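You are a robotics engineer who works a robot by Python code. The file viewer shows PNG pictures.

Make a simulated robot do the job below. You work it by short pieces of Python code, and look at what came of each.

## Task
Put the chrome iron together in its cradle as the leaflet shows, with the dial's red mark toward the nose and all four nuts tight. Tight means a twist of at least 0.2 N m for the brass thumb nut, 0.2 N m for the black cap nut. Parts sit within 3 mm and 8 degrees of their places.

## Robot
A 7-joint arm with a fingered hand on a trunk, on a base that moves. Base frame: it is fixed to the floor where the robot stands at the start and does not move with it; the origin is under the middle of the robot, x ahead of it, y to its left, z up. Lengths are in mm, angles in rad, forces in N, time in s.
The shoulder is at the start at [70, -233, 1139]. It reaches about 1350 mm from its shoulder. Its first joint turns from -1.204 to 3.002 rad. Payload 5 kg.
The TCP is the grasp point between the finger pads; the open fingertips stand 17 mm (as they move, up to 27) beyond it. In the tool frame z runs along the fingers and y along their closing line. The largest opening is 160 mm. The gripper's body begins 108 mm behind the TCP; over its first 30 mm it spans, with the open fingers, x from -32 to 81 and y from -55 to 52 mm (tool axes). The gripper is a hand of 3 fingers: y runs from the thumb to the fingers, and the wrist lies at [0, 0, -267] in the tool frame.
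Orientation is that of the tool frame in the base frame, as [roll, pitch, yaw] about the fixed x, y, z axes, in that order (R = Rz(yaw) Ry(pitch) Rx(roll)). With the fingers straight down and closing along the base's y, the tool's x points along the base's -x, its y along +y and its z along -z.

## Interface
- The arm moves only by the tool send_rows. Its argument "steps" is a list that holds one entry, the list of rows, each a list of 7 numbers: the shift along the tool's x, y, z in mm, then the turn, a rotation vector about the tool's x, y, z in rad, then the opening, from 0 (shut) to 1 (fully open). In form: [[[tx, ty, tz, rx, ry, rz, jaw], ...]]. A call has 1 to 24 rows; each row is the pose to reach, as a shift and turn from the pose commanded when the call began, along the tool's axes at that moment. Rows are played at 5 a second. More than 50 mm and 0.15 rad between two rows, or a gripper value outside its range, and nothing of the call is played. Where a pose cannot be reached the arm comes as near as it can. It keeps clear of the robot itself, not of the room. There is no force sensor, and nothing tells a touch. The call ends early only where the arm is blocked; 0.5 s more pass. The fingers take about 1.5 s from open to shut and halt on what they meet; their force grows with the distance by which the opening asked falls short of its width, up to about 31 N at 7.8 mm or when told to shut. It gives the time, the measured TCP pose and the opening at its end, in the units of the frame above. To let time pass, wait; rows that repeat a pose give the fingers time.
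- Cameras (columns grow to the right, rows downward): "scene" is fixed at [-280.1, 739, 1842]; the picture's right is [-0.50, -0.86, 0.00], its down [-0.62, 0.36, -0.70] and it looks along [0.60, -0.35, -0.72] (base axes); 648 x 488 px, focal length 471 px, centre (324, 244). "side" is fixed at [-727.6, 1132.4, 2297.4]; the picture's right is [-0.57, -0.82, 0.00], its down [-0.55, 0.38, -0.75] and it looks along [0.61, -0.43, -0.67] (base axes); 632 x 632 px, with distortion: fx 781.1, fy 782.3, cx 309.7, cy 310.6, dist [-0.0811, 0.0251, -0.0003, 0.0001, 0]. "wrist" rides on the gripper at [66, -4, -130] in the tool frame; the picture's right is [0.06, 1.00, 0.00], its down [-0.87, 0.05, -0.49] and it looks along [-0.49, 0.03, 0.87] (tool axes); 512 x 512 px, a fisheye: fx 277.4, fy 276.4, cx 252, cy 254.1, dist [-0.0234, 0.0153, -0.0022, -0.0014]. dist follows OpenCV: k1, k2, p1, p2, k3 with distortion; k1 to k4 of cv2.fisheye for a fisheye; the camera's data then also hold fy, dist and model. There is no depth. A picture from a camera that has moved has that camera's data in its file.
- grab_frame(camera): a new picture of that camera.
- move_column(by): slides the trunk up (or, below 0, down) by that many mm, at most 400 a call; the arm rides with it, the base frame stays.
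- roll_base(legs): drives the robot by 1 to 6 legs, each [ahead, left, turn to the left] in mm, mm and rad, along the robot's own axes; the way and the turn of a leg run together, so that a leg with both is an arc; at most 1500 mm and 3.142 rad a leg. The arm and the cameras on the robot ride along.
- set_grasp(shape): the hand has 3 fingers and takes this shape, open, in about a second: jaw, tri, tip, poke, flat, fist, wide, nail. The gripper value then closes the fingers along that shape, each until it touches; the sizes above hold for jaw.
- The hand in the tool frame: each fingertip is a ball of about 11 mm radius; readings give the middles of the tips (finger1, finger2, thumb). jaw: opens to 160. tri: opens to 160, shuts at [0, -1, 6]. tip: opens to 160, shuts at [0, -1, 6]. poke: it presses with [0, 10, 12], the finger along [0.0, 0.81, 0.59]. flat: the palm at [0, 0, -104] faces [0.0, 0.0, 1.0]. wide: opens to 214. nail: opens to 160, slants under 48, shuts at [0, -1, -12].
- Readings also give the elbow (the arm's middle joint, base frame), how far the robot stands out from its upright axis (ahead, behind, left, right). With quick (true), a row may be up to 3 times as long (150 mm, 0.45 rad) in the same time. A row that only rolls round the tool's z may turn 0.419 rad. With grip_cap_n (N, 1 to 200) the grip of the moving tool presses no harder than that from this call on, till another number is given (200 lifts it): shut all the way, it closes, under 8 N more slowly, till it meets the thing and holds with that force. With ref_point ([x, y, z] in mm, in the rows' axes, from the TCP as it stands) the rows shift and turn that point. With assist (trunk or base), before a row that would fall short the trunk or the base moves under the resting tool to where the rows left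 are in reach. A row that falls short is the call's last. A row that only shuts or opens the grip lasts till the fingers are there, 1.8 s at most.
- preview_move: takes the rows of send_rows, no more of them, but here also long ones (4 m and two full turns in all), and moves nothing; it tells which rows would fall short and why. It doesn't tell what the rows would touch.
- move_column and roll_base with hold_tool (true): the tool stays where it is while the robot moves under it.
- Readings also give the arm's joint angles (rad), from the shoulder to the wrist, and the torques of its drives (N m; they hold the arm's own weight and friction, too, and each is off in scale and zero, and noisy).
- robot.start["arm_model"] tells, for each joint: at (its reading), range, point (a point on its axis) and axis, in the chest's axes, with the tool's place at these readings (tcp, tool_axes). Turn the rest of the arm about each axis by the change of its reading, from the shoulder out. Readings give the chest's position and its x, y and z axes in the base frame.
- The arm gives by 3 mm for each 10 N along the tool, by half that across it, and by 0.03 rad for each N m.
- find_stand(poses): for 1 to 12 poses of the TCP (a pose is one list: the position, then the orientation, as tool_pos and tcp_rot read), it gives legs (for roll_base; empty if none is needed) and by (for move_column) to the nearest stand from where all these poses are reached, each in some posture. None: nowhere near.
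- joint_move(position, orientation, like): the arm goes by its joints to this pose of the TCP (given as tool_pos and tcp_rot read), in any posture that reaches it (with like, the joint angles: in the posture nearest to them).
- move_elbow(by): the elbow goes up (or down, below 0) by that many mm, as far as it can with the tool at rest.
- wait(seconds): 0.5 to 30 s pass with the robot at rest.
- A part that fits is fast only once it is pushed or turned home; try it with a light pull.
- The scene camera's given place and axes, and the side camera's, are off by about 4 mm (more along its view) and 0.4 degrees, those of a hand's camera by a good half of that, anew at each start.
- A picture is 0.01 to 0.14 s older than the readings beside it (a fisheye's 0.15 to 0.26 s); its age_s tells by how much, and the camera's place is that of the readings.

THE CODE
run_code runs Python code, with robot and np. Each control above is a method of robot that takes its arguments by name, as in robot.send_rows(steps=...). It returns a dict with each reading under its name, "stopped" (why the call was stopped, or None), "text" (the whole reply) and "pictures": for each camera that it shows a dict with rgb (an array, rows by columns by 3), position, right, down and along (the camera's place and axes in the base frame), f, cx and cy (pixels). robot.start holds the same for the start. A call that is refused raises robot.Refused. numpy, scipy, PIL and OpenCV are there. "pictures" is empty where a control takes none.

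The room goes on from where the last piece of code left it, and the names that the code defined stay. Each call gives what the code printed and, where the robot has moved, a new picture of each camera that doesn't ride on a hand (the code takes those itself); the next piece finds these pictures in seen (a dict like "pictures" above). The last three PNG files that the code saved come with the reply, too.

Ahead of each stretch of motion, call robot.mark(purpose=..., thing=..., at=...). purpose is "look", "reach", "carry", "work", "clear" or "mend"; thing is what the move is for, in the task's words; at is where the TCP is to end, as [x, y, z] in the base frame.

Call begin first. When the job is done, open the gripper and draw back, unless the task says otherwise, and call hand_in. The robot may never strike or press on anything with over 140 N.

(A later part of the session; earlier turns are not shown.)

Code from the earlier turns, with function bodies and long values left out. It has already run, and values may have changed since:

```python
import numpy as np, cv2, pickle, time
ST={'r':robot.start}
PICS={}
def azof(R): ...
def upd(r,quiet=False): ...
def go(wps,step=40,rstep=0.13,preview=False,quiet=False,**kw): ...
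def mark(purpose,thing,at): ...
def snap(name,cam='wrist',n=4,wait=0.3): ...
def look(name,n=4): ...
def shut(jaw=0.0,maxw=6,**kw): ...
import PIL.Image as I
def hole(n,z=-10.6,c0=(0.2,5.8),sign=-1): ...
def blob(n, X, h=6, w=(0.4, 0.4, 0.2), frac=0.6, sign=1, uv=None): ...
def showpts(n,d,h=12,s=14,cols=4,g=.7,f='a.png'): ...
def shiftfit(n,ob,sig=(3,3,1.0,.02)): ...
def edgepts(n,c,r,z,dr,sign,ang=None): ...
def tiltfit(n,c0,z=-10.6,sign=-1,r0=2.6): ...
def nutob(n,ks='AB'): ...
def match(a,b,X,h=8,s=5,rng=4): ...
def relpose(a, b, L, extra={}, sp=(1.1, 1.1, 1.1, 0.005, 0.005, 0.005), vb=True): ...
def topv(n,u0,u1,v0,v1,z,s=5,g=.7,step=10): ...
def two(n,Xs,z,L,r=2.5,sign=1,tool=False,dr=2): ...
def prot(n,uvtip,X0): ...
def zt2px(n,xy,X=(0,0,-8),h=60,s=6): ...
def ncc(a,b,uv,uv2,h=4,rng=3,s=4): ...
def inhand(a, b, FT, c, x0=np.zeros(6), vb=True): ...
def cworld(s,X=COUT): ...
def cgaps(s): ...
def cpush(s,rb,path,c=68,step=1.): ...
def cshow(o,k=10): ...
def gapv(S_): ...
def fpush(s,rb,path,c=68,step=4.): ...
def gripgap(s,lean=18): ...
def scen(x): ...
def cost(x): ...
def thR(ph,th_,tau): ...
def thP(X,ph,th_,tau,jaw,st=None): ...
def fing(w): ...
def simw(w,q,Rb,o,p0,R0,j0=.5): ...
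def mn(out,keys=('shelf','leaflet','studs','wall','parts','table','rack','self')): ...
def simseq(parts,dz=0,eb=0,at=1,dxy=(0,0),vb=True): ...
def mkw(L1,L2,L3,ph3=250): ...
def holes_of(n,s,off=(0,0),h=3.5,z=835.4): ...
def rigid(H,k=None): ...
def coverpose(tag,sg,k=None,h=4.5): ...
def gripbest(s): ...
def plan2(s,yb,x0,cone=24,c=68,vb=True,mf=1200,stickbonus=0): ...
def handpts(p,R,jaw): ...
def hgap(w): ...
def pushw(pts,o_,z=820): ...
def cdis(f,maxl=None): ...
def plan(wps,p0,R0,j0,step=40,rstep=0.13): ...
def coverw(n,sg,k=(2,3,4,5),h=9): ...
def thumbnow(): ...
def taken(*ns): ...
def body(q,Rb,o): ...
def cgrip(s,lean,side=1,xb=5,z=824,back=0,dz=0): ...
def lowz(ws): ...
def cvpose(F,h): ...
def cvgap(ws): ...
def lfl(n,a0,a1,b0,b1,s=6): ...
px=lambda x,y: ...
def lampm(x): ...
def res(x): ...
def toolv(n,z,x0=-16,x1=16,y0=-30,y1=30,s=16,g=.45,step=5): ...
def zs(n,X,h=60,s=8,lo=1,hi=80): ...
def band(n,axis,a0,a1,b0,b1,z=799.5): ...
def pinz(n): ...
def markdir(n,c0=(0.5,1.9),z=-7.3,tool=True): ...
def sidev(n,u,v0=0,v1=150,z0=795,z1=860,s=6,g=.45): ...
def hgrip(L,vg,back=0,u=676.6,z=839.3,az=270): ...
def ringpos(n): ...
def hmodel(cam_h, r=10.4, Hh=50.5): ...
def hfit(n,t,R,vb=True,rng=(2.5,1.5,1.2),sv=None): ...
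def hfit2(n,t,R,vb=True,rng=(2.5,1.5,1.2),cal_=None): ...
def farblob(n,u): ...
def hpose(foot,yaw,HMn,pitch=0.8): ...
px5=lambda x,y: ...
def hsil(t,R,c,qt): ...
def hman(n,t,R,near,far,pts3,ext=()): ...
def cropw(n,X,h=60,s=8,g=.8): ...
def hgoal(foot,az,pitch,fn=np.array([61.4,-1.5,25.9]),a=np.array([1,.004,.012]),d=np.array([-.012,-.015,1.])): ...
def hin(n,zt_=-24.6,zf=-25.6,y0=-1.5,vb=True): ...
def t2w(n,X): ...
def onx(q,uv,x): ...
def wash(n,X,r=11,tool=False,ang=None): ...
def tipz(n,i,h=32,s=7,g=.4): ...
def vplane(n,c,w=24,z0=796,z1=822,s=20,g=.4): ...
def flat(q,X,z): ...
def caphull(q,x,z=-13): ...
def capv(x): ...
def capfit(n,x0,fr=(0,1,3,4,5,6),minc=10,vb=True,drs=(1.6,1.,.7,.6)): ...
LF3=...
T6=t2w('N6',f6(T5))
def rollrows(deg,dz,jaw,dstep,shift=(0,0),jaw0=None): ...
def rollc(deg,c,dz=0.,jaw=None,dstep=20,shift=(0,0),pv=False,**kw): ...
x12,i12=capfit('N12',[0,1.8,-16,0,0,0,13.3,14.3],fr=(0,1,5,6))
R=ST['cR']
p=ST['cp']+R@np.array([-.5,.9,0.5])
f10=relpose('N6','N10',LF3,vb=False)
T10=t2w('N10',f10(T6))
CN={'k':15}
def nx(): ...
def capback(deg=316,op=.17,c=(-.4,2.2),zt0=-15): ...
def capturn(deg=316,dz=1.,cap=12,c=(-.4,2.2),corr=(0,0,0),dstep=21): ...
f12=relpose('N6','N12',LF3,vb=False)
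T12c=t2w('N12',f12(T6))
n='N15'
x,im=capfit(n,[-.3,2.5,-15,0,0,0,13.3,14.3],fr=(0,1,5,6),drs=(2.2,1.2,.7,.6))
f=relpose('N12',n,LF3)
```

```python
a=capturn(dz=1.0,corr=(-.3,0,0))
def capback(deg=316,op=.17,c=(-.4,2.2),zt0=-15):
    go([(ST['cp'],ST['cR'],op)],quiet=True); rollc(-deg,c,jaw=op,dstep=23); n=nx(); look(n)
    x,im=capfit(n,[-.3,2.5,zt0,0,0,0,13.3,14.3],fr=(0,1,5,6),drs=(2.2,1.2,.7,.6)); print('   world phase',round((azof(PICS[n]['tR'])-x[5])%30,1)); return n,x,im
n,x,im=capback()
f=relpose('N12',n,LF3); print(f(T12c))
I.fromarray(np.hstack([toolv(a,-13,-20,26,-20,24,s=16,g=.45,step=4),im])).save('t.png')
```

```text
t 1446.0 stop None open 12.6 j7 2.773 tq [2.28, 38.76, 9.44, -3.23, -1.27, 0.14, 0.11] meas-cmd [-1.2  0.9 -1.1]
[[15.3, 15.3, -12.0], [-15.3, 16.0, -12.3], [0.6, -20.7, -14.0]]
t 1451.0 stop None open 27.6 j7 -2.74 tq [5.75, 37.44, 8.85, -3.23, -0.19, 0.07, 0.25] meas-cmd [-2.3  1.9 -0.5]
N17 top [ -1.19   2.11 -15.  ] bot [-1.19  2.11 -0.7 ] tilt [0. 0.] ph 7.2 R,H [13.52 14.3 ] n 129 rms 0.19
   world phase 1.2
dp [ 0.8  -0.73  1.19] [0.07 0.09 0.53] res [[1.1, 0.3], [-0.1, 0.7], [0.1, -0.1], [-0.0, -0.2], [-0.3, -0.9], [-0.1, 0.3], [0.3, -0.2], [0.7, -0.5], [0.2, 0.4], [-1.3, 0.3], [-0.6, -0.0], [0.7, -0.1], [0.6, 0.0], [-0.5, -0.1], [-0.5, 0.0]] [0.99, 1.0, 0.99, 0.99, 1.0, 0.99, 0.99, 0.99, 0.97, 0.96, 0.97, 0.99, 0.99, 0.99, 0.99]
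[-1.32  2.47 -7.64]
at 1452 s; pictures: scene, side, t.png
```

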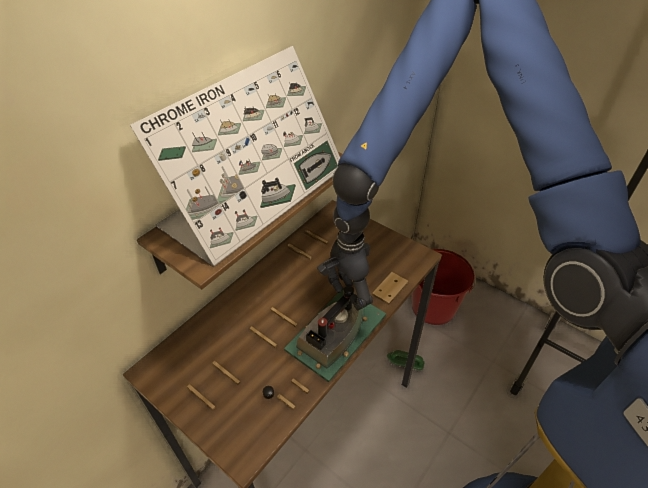

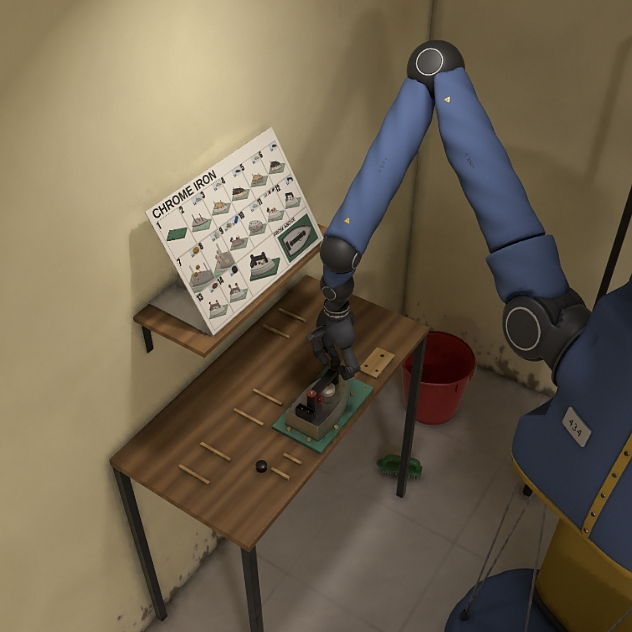

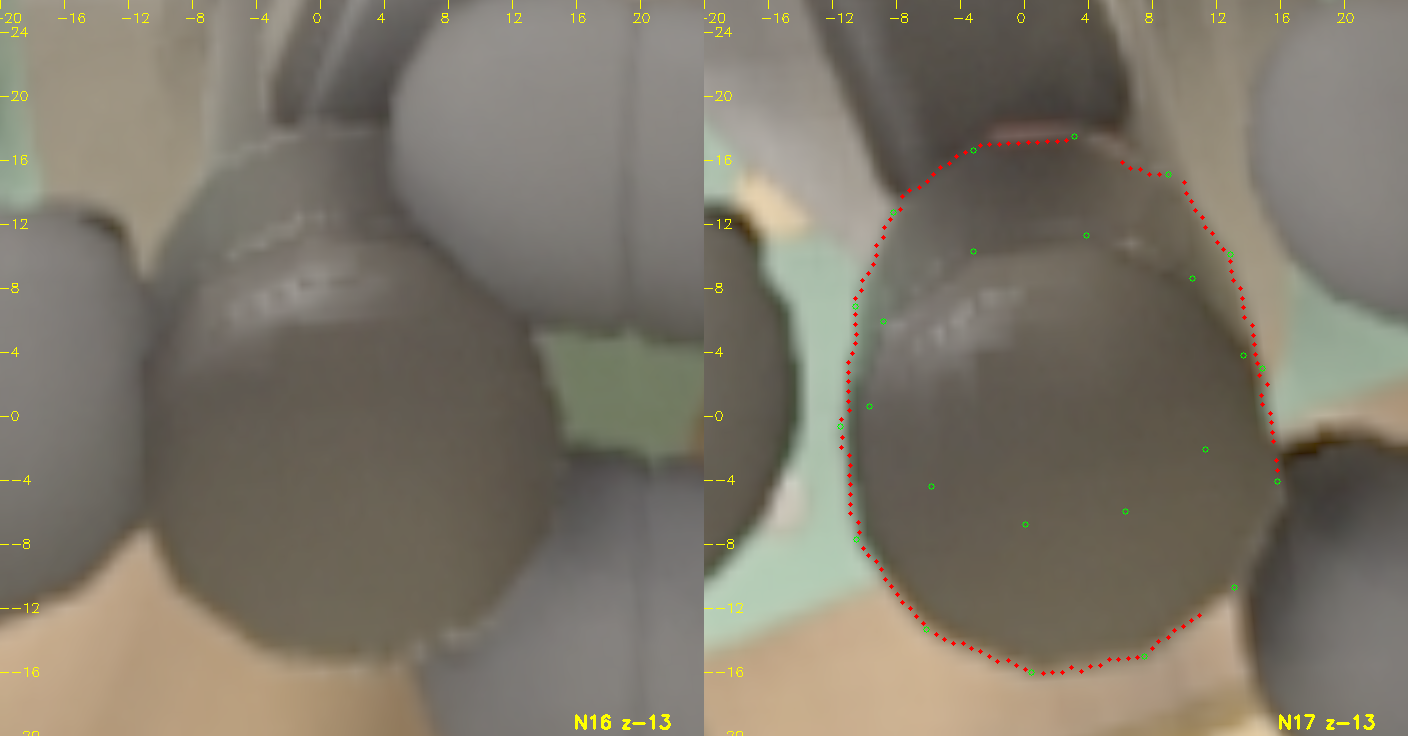

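```python
ims=[]
for k in range(2):
    corr=np.clip(np.array([x[0]+.8,x[1]-2.4,0])*.7,-.8,.8)
    a=capturn(dz=.9,corr=corr); n,x,im=capback()
    f=relpose('N12',n,LF3,vb=False); print(f(T12c))
    ims.append(np.hstack([toolv(a,-13,-20,26,-20,24,s=16,g=.45,step=4),im]))
I.fromarray(np.vstack(ims)).save('t.png')
```

```text
t 1456.5 stop None open 13.0 j7 2.768 tq [2.4, 35.99, 11.23, -3.48, -0.64, -0.08, 0.07] meas-cmd [-1.9  0.1 -0.5]
[[15.2, 16.5, -11.5], [-15.4, 16.1, -12.0], [-0.6, -20.2, -12.3]]
t 1461.9 stop None open 26.4 j7 -2.737 tq [5.61, 38.37, 9.61, -3.17, -0.1, -0.03, 0.07] meas-cmd [-0.8 -0.  -0.2]
N19 top [ -0.67   0.73 -15.  ] bot [-0.67  0.73 -0.7 ] tilt [0. 0.] ph 22.4 R,H [13.59 14.3 ] n 132 rms 0.24
   world phase 15.6
[-0.63  1.02 -8.81]
t 1468.1 stop None open 13.2 j7 2.772 tq [4.46, 36.86, 12.86, -1.58, 0.46, 0.41, 0.19] meas-cmd [-0.4 -0.   0.2]
[[14.8, 15.7, -12.2], [-14.6, 15.6, -12.0], [0.3, -19.7, -13.4]]
t 1473.0 stop None open 27.6 j7 -2.737 tq [5.84, 38.59, 9.01, -4.05, 0.01, -0.01, 0.1] meas-cmd [-3.8 -0.1  0.1]
N21 top [ -0.08   3.09 -15.  ] bot [-0.08  3.09 -0.7 ] tilt [0. 0.] ph 6.1 R,H [13.57 14.3 ] n 122 rms 0.21
   world phase 2.0
[-0.35  3.8  -8.36]
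at 1474 s; pictures: scene, side, t.png
```

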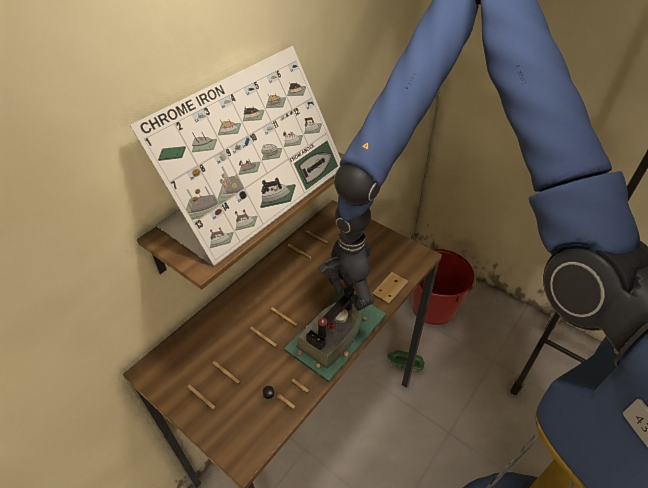

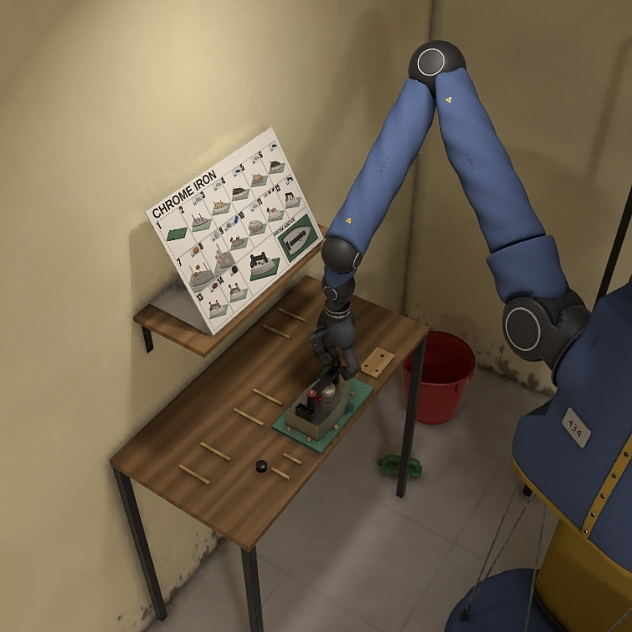

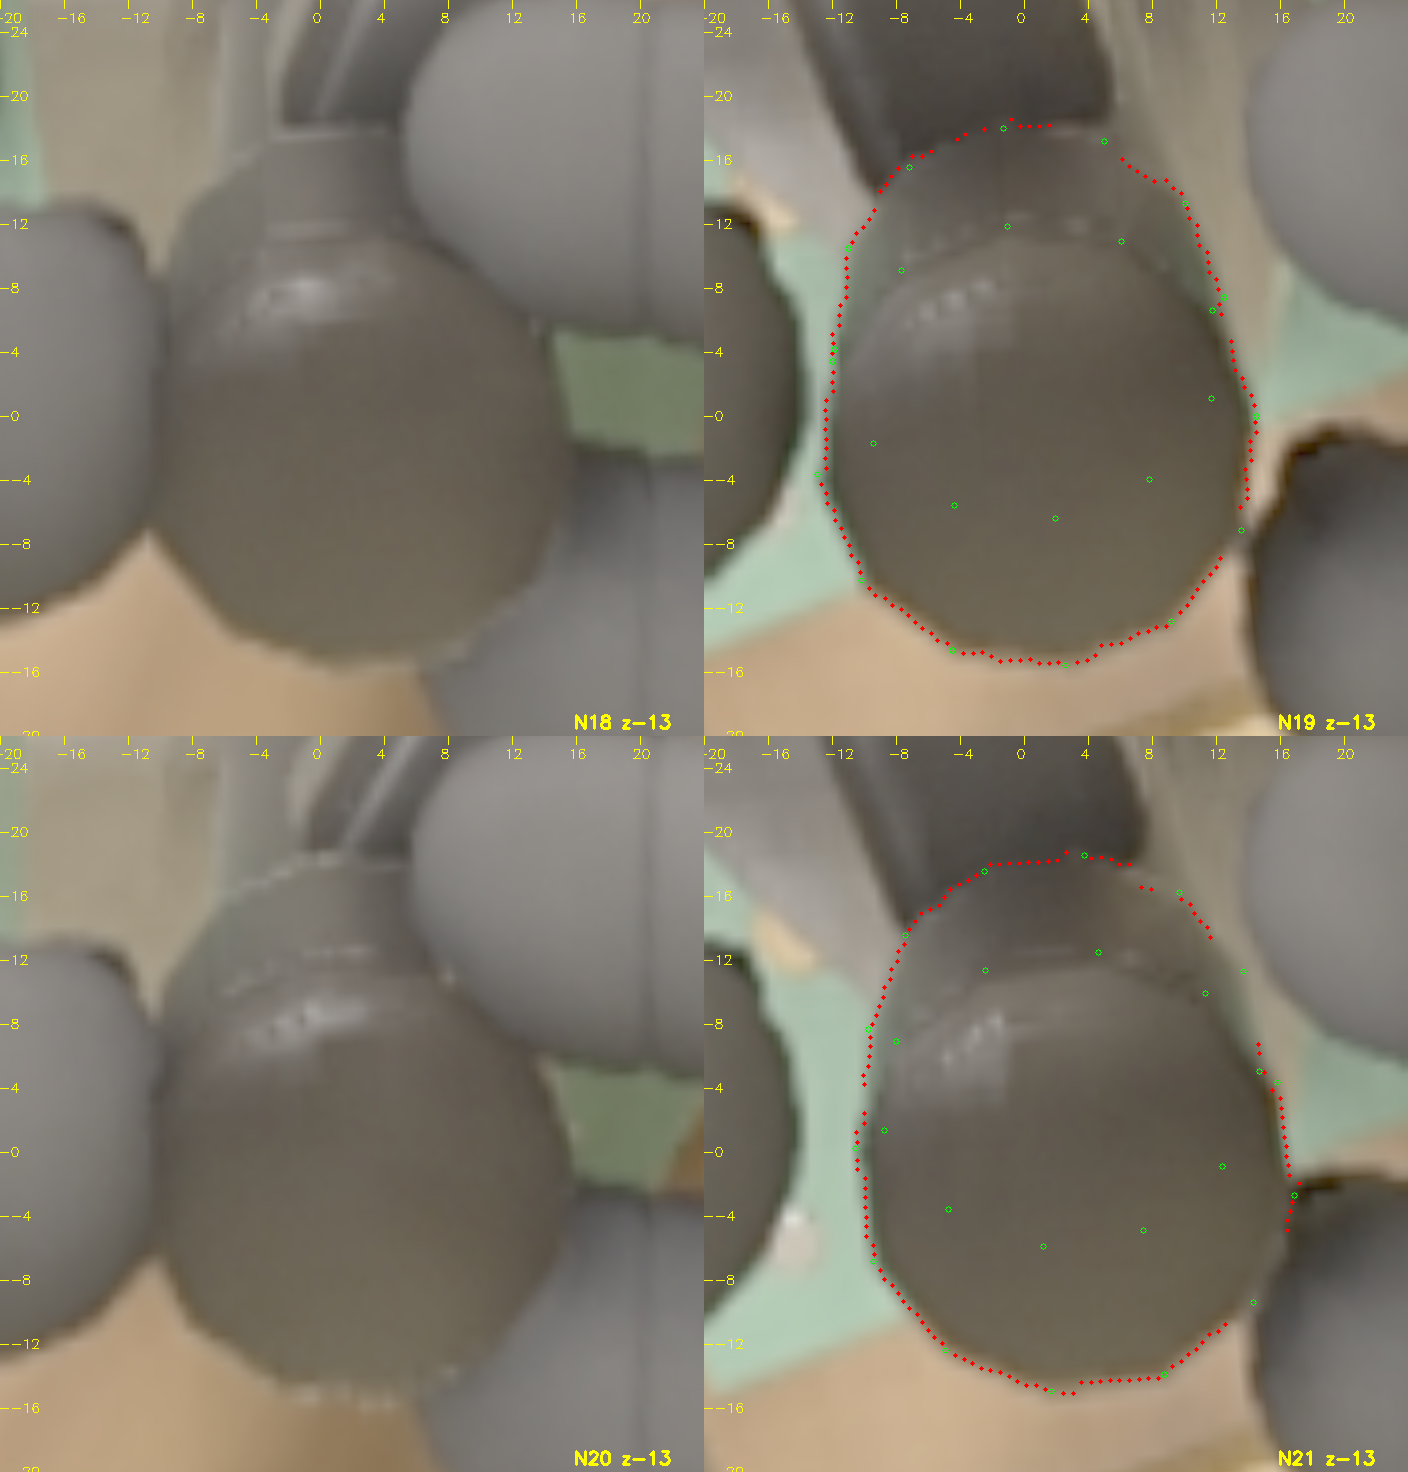

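```python
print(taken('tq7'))
def tq7(n=12):
    v=np.array([robot.grab_frame(camera='scene')['joint torques'] for i in range(n)]); return v.mean(0).round(3),v.std(0).round(3)
print('free',tq7())
corr=np.clip(np.array([x[0]+.8,x[1]-2.4,0])*.5,-.8,.8)
a=capturn(dz=.9,corr=corr); print('held',tq7())
look(a+'b'); xa,ia=capfit(a+'b',[-.5,2.3,-15,0,0,0,13.4,14.3],fr=(0,1,5,6)); print('   world phase',round((azof(PICS[a+'b']['tR'])-xa[5])%30,1),ST['r']['joint torques'])
I.fromarray(ia).save('t.png')
```

```text
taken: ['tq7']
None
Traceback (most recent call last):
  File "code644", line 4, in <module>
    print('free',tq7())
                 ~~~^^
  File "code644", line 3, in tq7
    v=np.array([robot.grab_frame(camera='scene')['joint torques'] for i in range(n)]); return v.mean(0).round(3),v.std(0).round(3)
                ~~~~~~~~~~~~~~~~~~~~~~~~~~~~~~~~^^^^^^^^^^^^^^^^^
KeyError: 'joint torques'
at 1474 s; pictures: none, as the robot has not moved
```

```python
def tq7(n=4):
    v=[]
    for i in range(n): upd(robot.wait(seconds=.5),True); v.append(ST['r']['joint torques'][6])
    return np.round(np.mean(v),2),v
corr=np.clip(np.array([x[0]+.8,x[1]-2.4,0])*.5,-.8,.8)
a=capturn(dz=.9,corr=corr)
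look(a+'b'); xa,ia=capfit(a+'b',[-.5,2.3,-15,0,0,0,13.4,14.3],fr=(0,1,5,6)); print('   world phase',round((azof(PICS[a+'b']['tR'])-xa[5])%30,1),ST['r']['joint torques'])
I.fromarray(ia).save('t.png')
```

```text
t 1478.8 stop None open 9.1 j7 2.775 tq [1.87, 39.34, 10.93, -5.97, -1.14, -1.42, 0.31] meas-cmd [-3.2  0.9  0.5]
[[15.0, 10.1, -13.0], [-14.9, 15.6, -11.4], [0.2, -16.3, -16.3]]
N22b top [ -0.93   5.57 -15.  ] bot [-0.93  5.57 -0.7 ] tilt [0. 0.] ph 16.1 R,H [14.62 14.3 ] n 23 rms 0.13
   world phase 6.0 [2.69, 39.24, 10.21, -6.51, -1.44, -1.27, 0.4]
at 1480 s; pictures: scene, side, t.png
```

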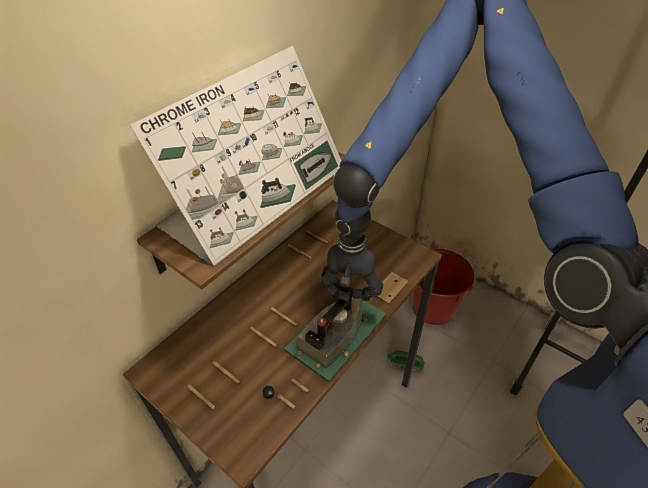

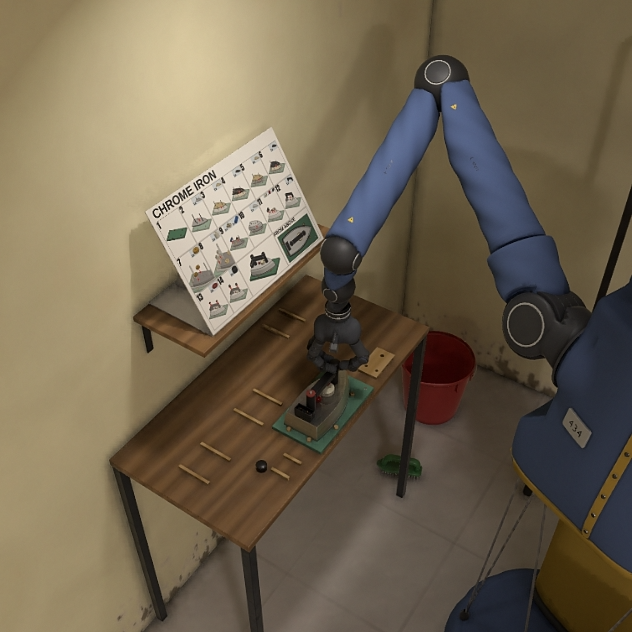

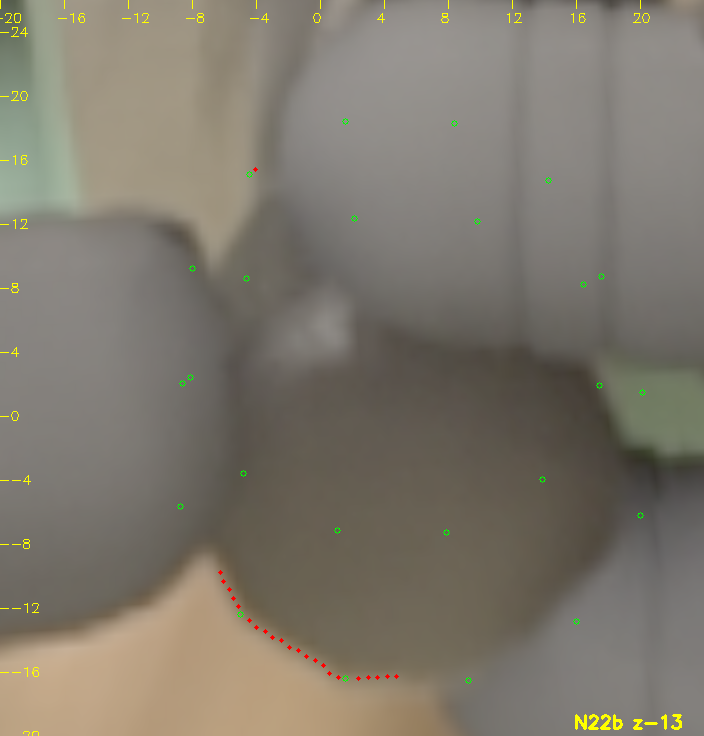

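```python
print(tq7(4))
I.fromarray(np.hstack([PICS[k]['rgb'].astype(np.uint8) for k in ('N20','N22b')])).resize((1536,768),I.BICUBIC).save('w.png')
snap('Ns','scene',wait=0); snap('Nd','side',wait=0)
I.fromarray(np.vstack([np.hstack([cropw('W0s',(428,230,870),50,7),cropw('W0d',(428,230,870),50,7)]),np.hstack([cropw('Ns',(428,230,870),50,7),cropw('Nd',(428,230,870),50,7)])])).save('s.png')
```

```text
(np.float64(0.22), [0.27, 0.24, 0.17, 0.21])
at 1487 s; pictures: scene, side, w.png, s.png
```

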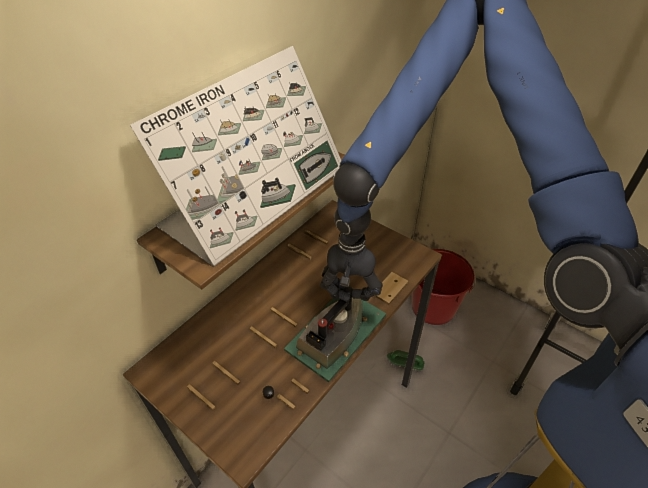

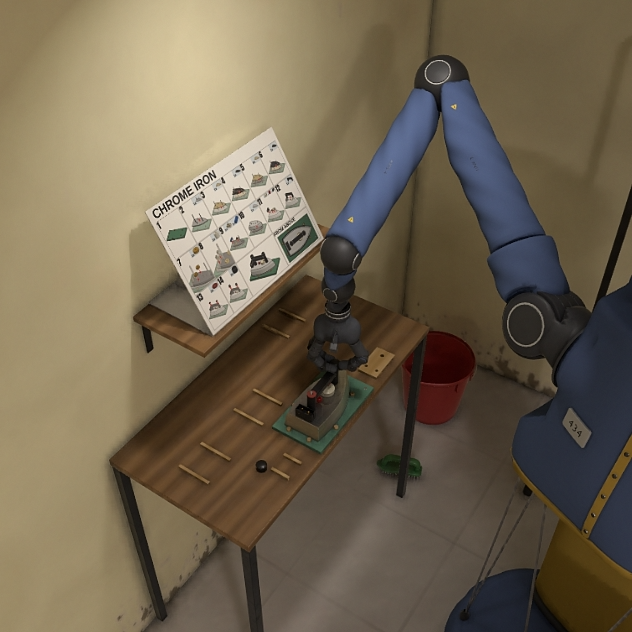

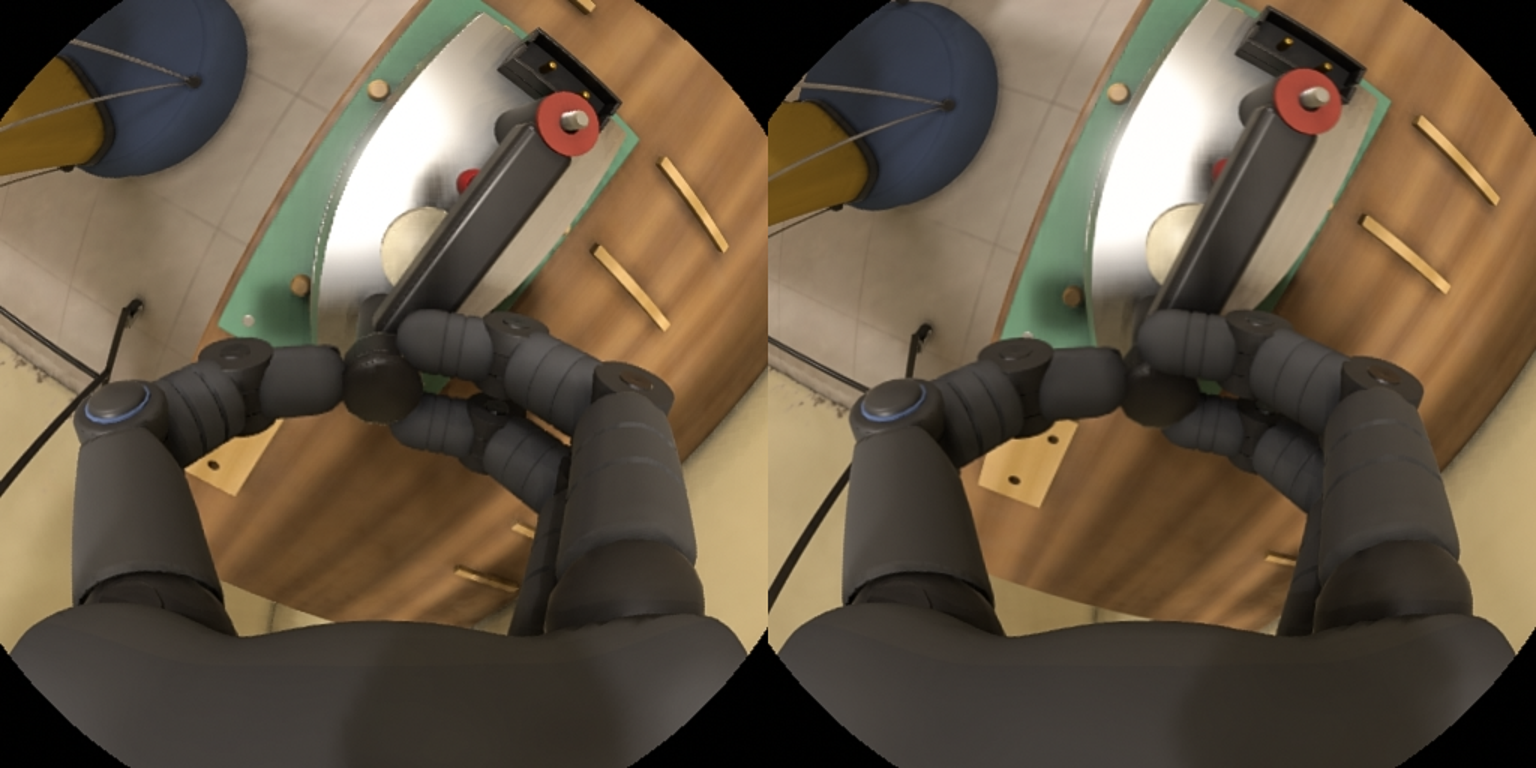

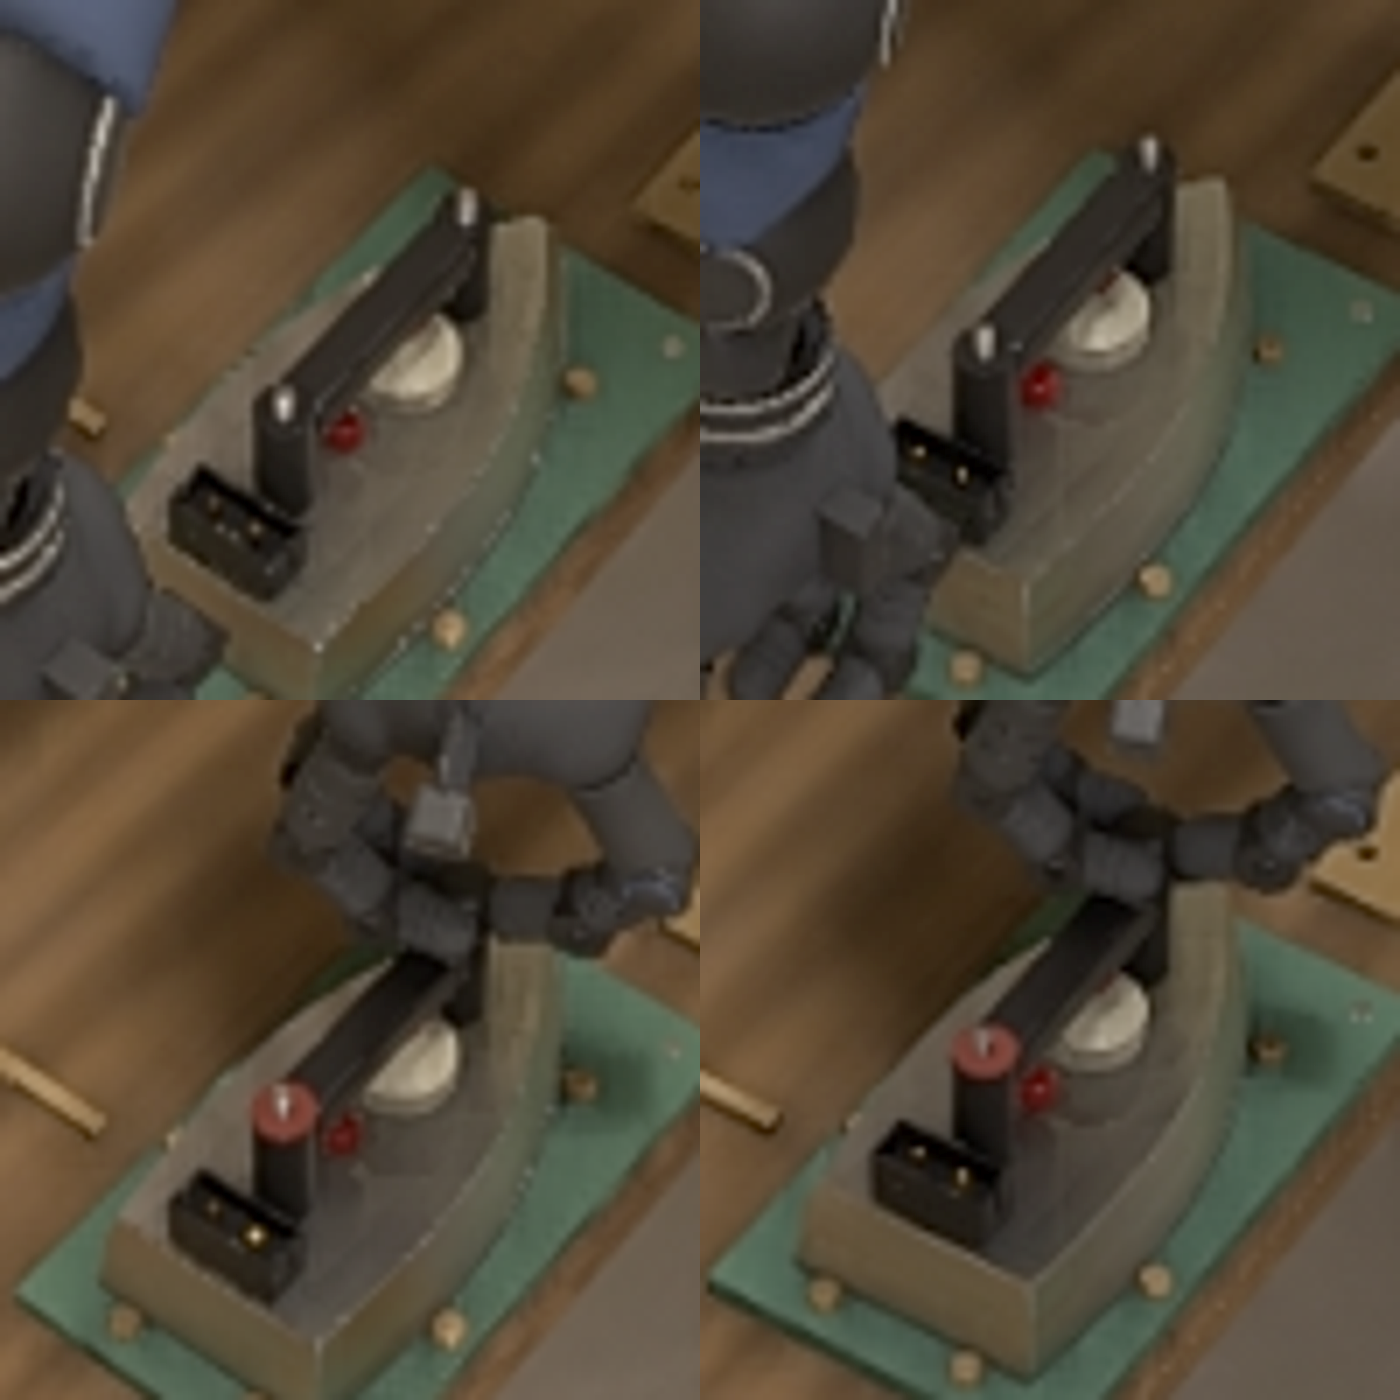

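```python
go([(ST['cp'],ST['cR'],.18)],quiet=True); print(ST['r']['opening'],ST['r']['fingertips'],ST['r']['joint torques'])
rollc(-70,(-.4,2.2),jaw=.18,dstep=23); n=nx(); look(n); print(ST['r']['joint torques'])
x,im=capfit(n,[-.3,2.5,-15,0,0,0,13.4,14.3],fr=(0,1,5,6),drs=(2.2,1.2,.7,.6)); print('   world phase',round((azof(PICS[n]['tR'])-x[5])%30,1))
I.fromarray(im).save('t.png')
I.fromarray(PICS[n]['rgb'].astype(np.uint8)).resize((1024,1024),I.BICUBIC).save('w.png')
```

```text
28.1 [[14.7, 24.9, -12.3], [-14.7, 24.9, -12.3], [-0.1, -26.6, -12.7]] [3.86, 37.57, 11.01, -3.0, 0.08, 0.03, 0.05]
t 1493.2 stop None open 28.1 j7 1.532 tq [3.92, 36.96, 11.54, -3.17, -0.12, -0.13, 0.23] meas-cmd [-1.4  0.2  1.1]
[3.86, 37.45, 10.6, -4.0, -0.01, -0.06, 0.12]
N23 top [ -0.92   3.34 -15.  ] bot [-0.92  3.34 -0.7 ] tilt [0. 0.] ph 7.3 R,H [13.47 14.3 ] n 113 rms 0.22
   world phase 24.9
at 1494 s; pictures: scene, side, t.png, w.png
```

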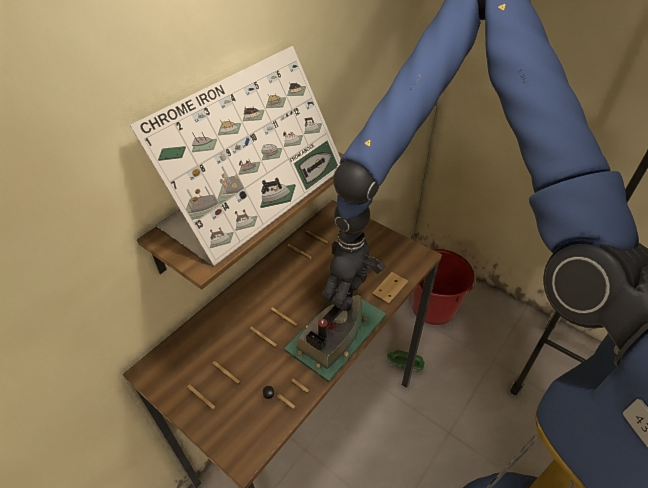

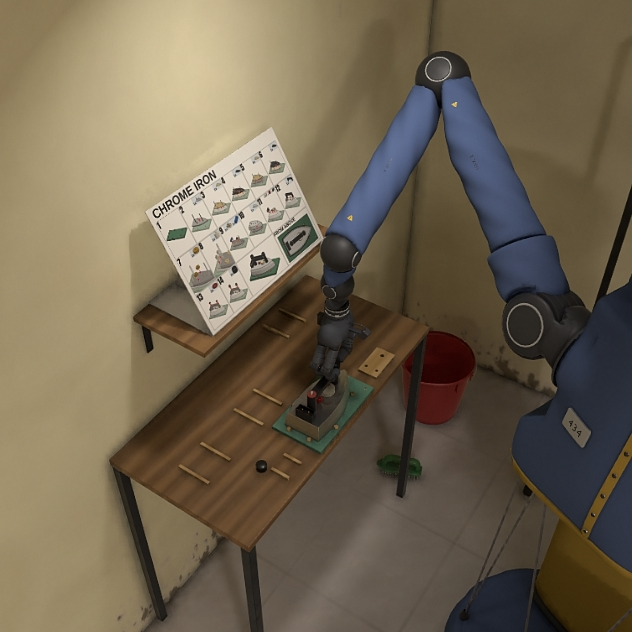

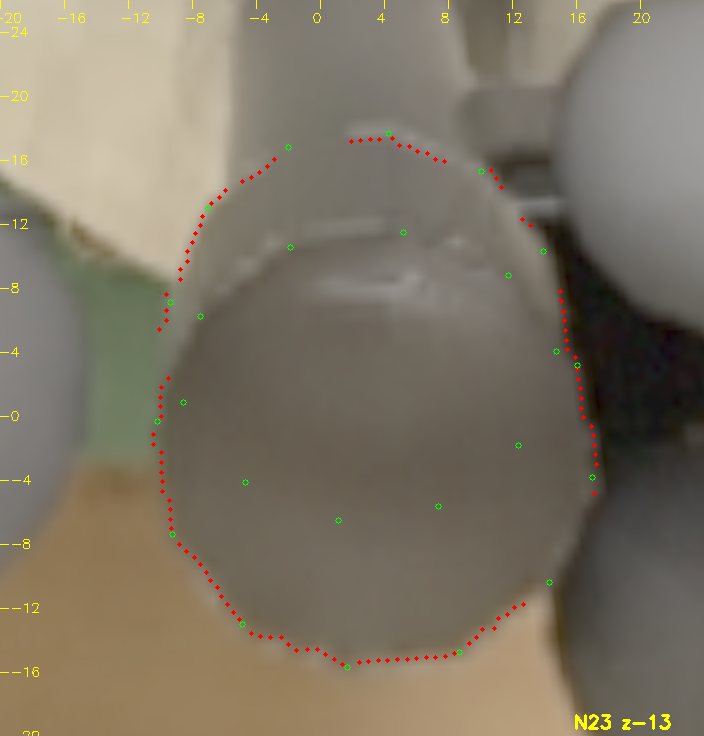

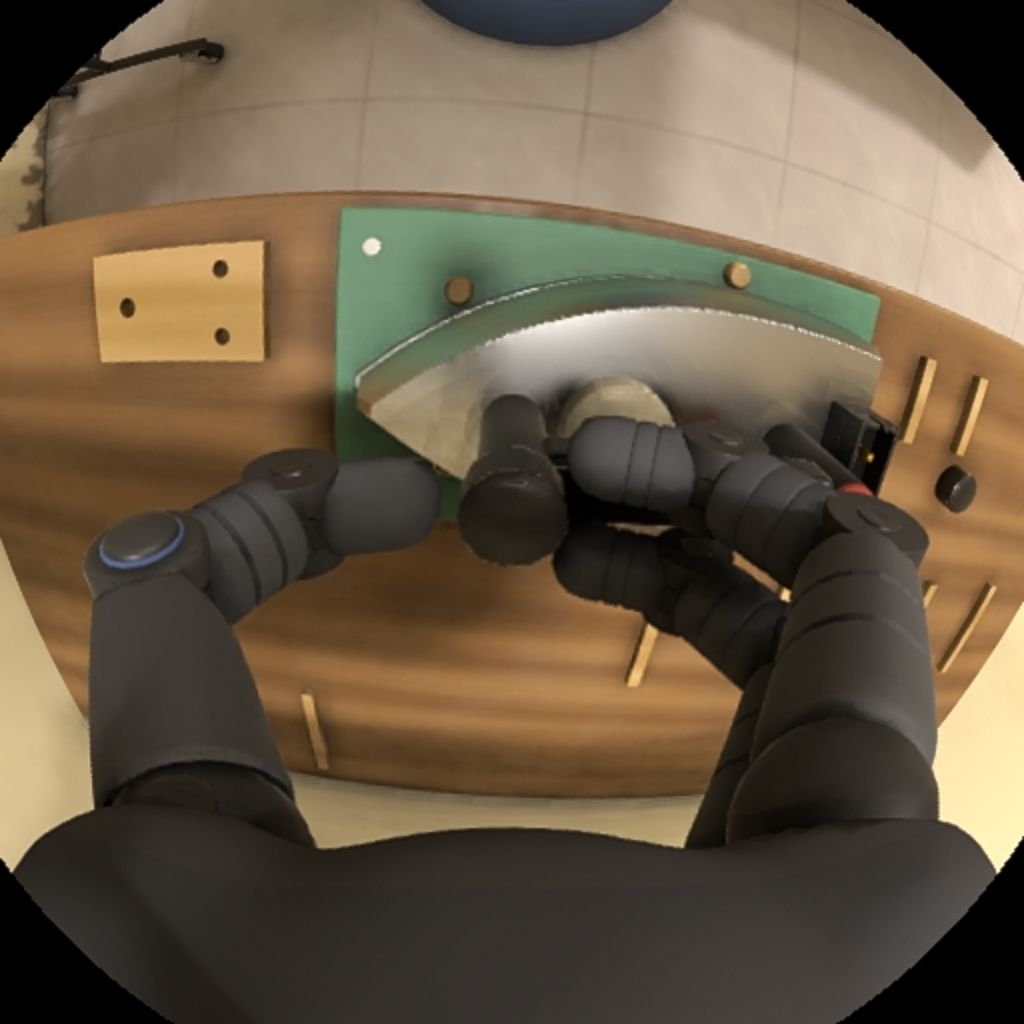

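```python
R=ST['cR']; p=ST['cp']+R@np.array([-.4,.7,0.])
go([(p,R,.16)],quiet=True); shut(0.,grip_cap_n=200); snap('N24',wait=0)
for k in range(3):
    rollc(12,(-.3,2.4),jaw=0.,dstep=6); print('    ',ST['r']['fingertips'])
    if ST['r']['joint torques'][6]>.55: break
look('N25'); print(ST['r']['joint torques'])
I.fromarray(np.hstack([toolv(n,-13,-20,26,-20,24,s=16,g=.45,step=4) for n in ('N24','N25')])).save('t.png')
```

```text
shut [17.1, 6.9, 2.2, 0.2, 0.2] [[14.8, 15.8, -8.3], [-15.0, -6.0, -19.8], [-0.5, -13.1, -13.1]] tq [3.31, 30.77, 11.58, 0.93, 2.38, 1.7, 0.13]
t 1499.1 stop None open 0.2 j7 1.731 tq [4.85, 29.4, 15.46, -8.02, 4.98, -1.82, 0.0] meas-cmd [-4.4 -6.   4.4]
     [[14.6, -8.5, -20.6], [-15.5, -8.5, -21.9], [0.1, -9.1, -11.5]]
t 1499.9 stop None open 0.2 j7 1.944 tq [6.77, 28.5, 13.61, -4.93, 5.92, -1.12, 0.22] meas-cmd [-5.  -4.6  4.7]
     [[15.1, -9.3, -22.0], [-15.5, -8.5, -21.9], [0.1, -9.1, -11.5]]
t 1501.0 stop None open 0.2 j7 2.149 tq [5.44, 27.46, 15.62, -6.43, 6.52, -1.66, 0.39] meas-cmd [-4.4 -6.4  4.6]
     [[15.5, -12.0, -21.9], [-15.0, -8.8, -21.7], [0.3, -8.9, -9.6]]
[6.1, 26.98, 15.63, -6.13, 6.66, -1.5, 0.39]
at 1501 s; pictures: scene, side, t.png
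```

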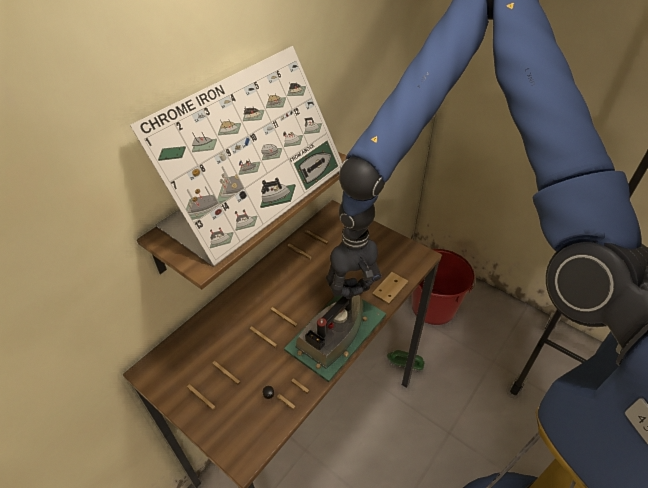

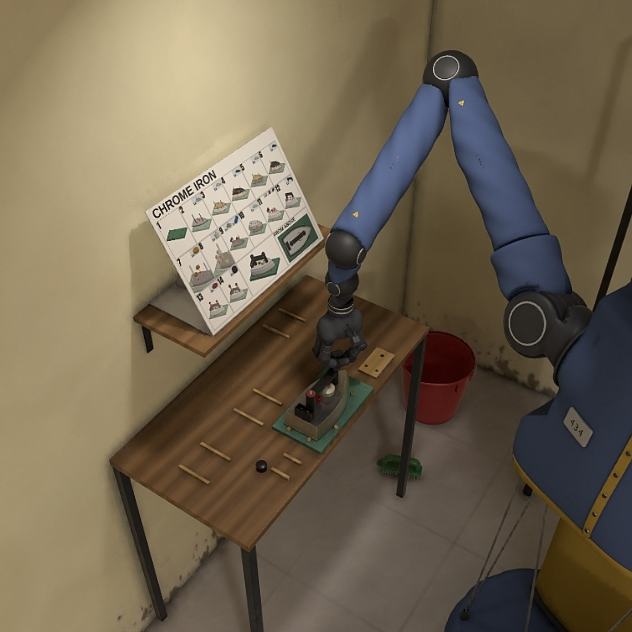

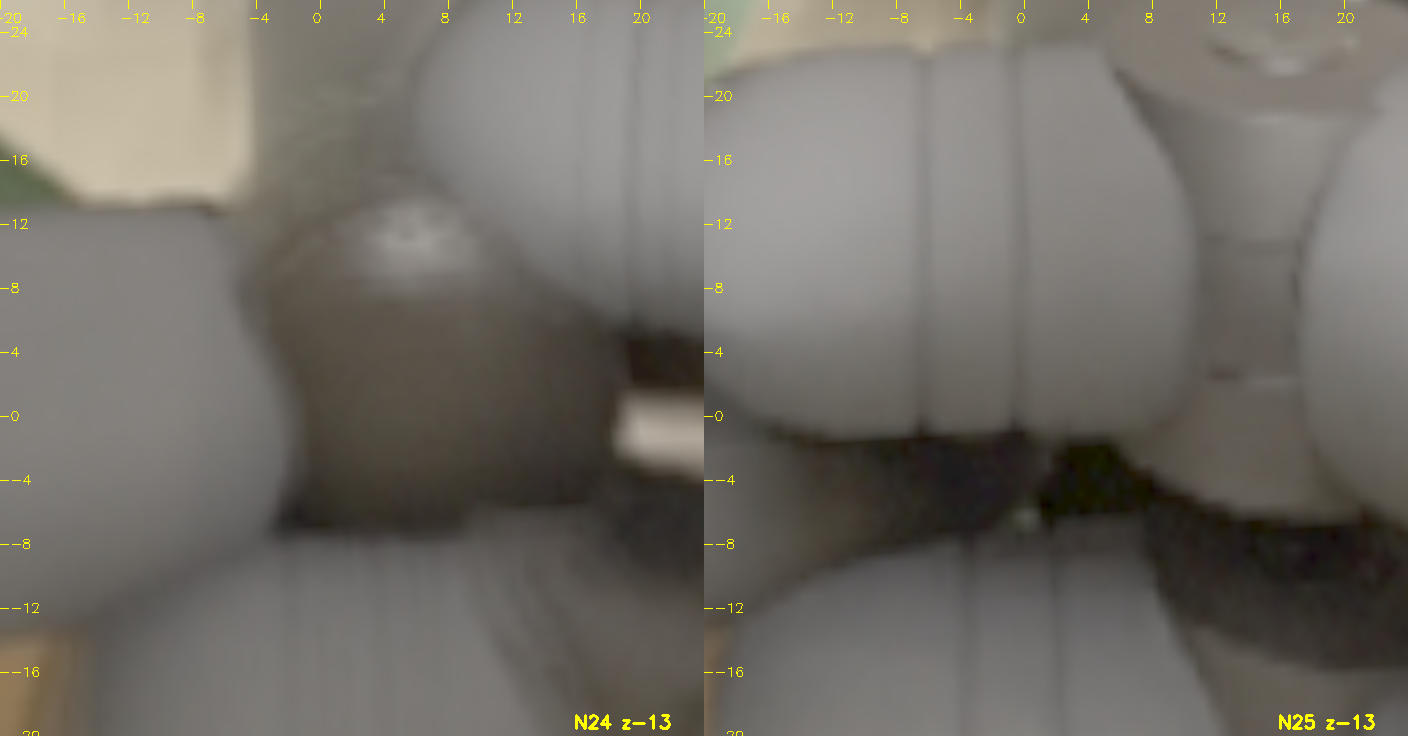

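```python
mark('mend','black cap nut',ST['cp'])
go([(ST['cp'],ST['cR'],.19)]); look('N26'); n='N26'; print(ST['r']['opening'],ST['r']['fingertips'],ST['r']['joint torques'])
x,im=capfit(n,[-.3,2.5,-15,0,0,0,13.4,14.3],fr=(0,1,5,6),drs=(2.2,1.2,.7,.6)); print('   world phase',round((azof(PICS[n]['tR'])-x[5])%30,1))
I.fromarray(im).save('t.png')
I.fromarray(PICS[n]['rgb'].astype(np.uint8)).resize((1024,1024),I.BICUBIC).save('w.png')
snap('Ns','scene',wait=0); snap('Nd','side',wait=0)
I.fromarray(np.vstack([np.hstack([cropw('W0s',(428,230,870),50,7),cropw('W0d',(428,230,870),50,7)]),np.hstack([cropw('Ns',(428,230,870),50,7),cropw('Nd',(428,230,870),50,7)])])).save('s.png')
```

```text
t 1503.3 p [427.89 174.58 908.3 ] az 146.16 z [-0.002, -0.002, -1.0] open 31.7 stop None
   q [0.403, 2.196, -0.983, 2.389, -0.84, 0.07, 2.168] elb [ 358. -137. 1555.] chest z 1267.1 tq [3.52, 36.79, 10.91, -2.69, -0.07, 0.0, 0.19]
   meas-cmd [-1.53  0.99 -0.2 ] [-0.09  0.13  0.16]
30.5 [[15.3, 25.7, -11.2], [-14.9, 26.0, -12.0], [0.4, -27.6, -13.5]] [2.87, 36.68, 11.2, -3.5, 0.03, -0.08, 0.12]
N26 top [ -0.32   3.33 -15.  ] bot [-0.32  3.33 -0.7 ] tilt [0. 0.] ph 29.6 R,H [13.56 14.3 ] n 130 rms 0.23
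   world phase 26.5
at 1508 s; pictures: scene, side, t.png, w.png, s.png
```

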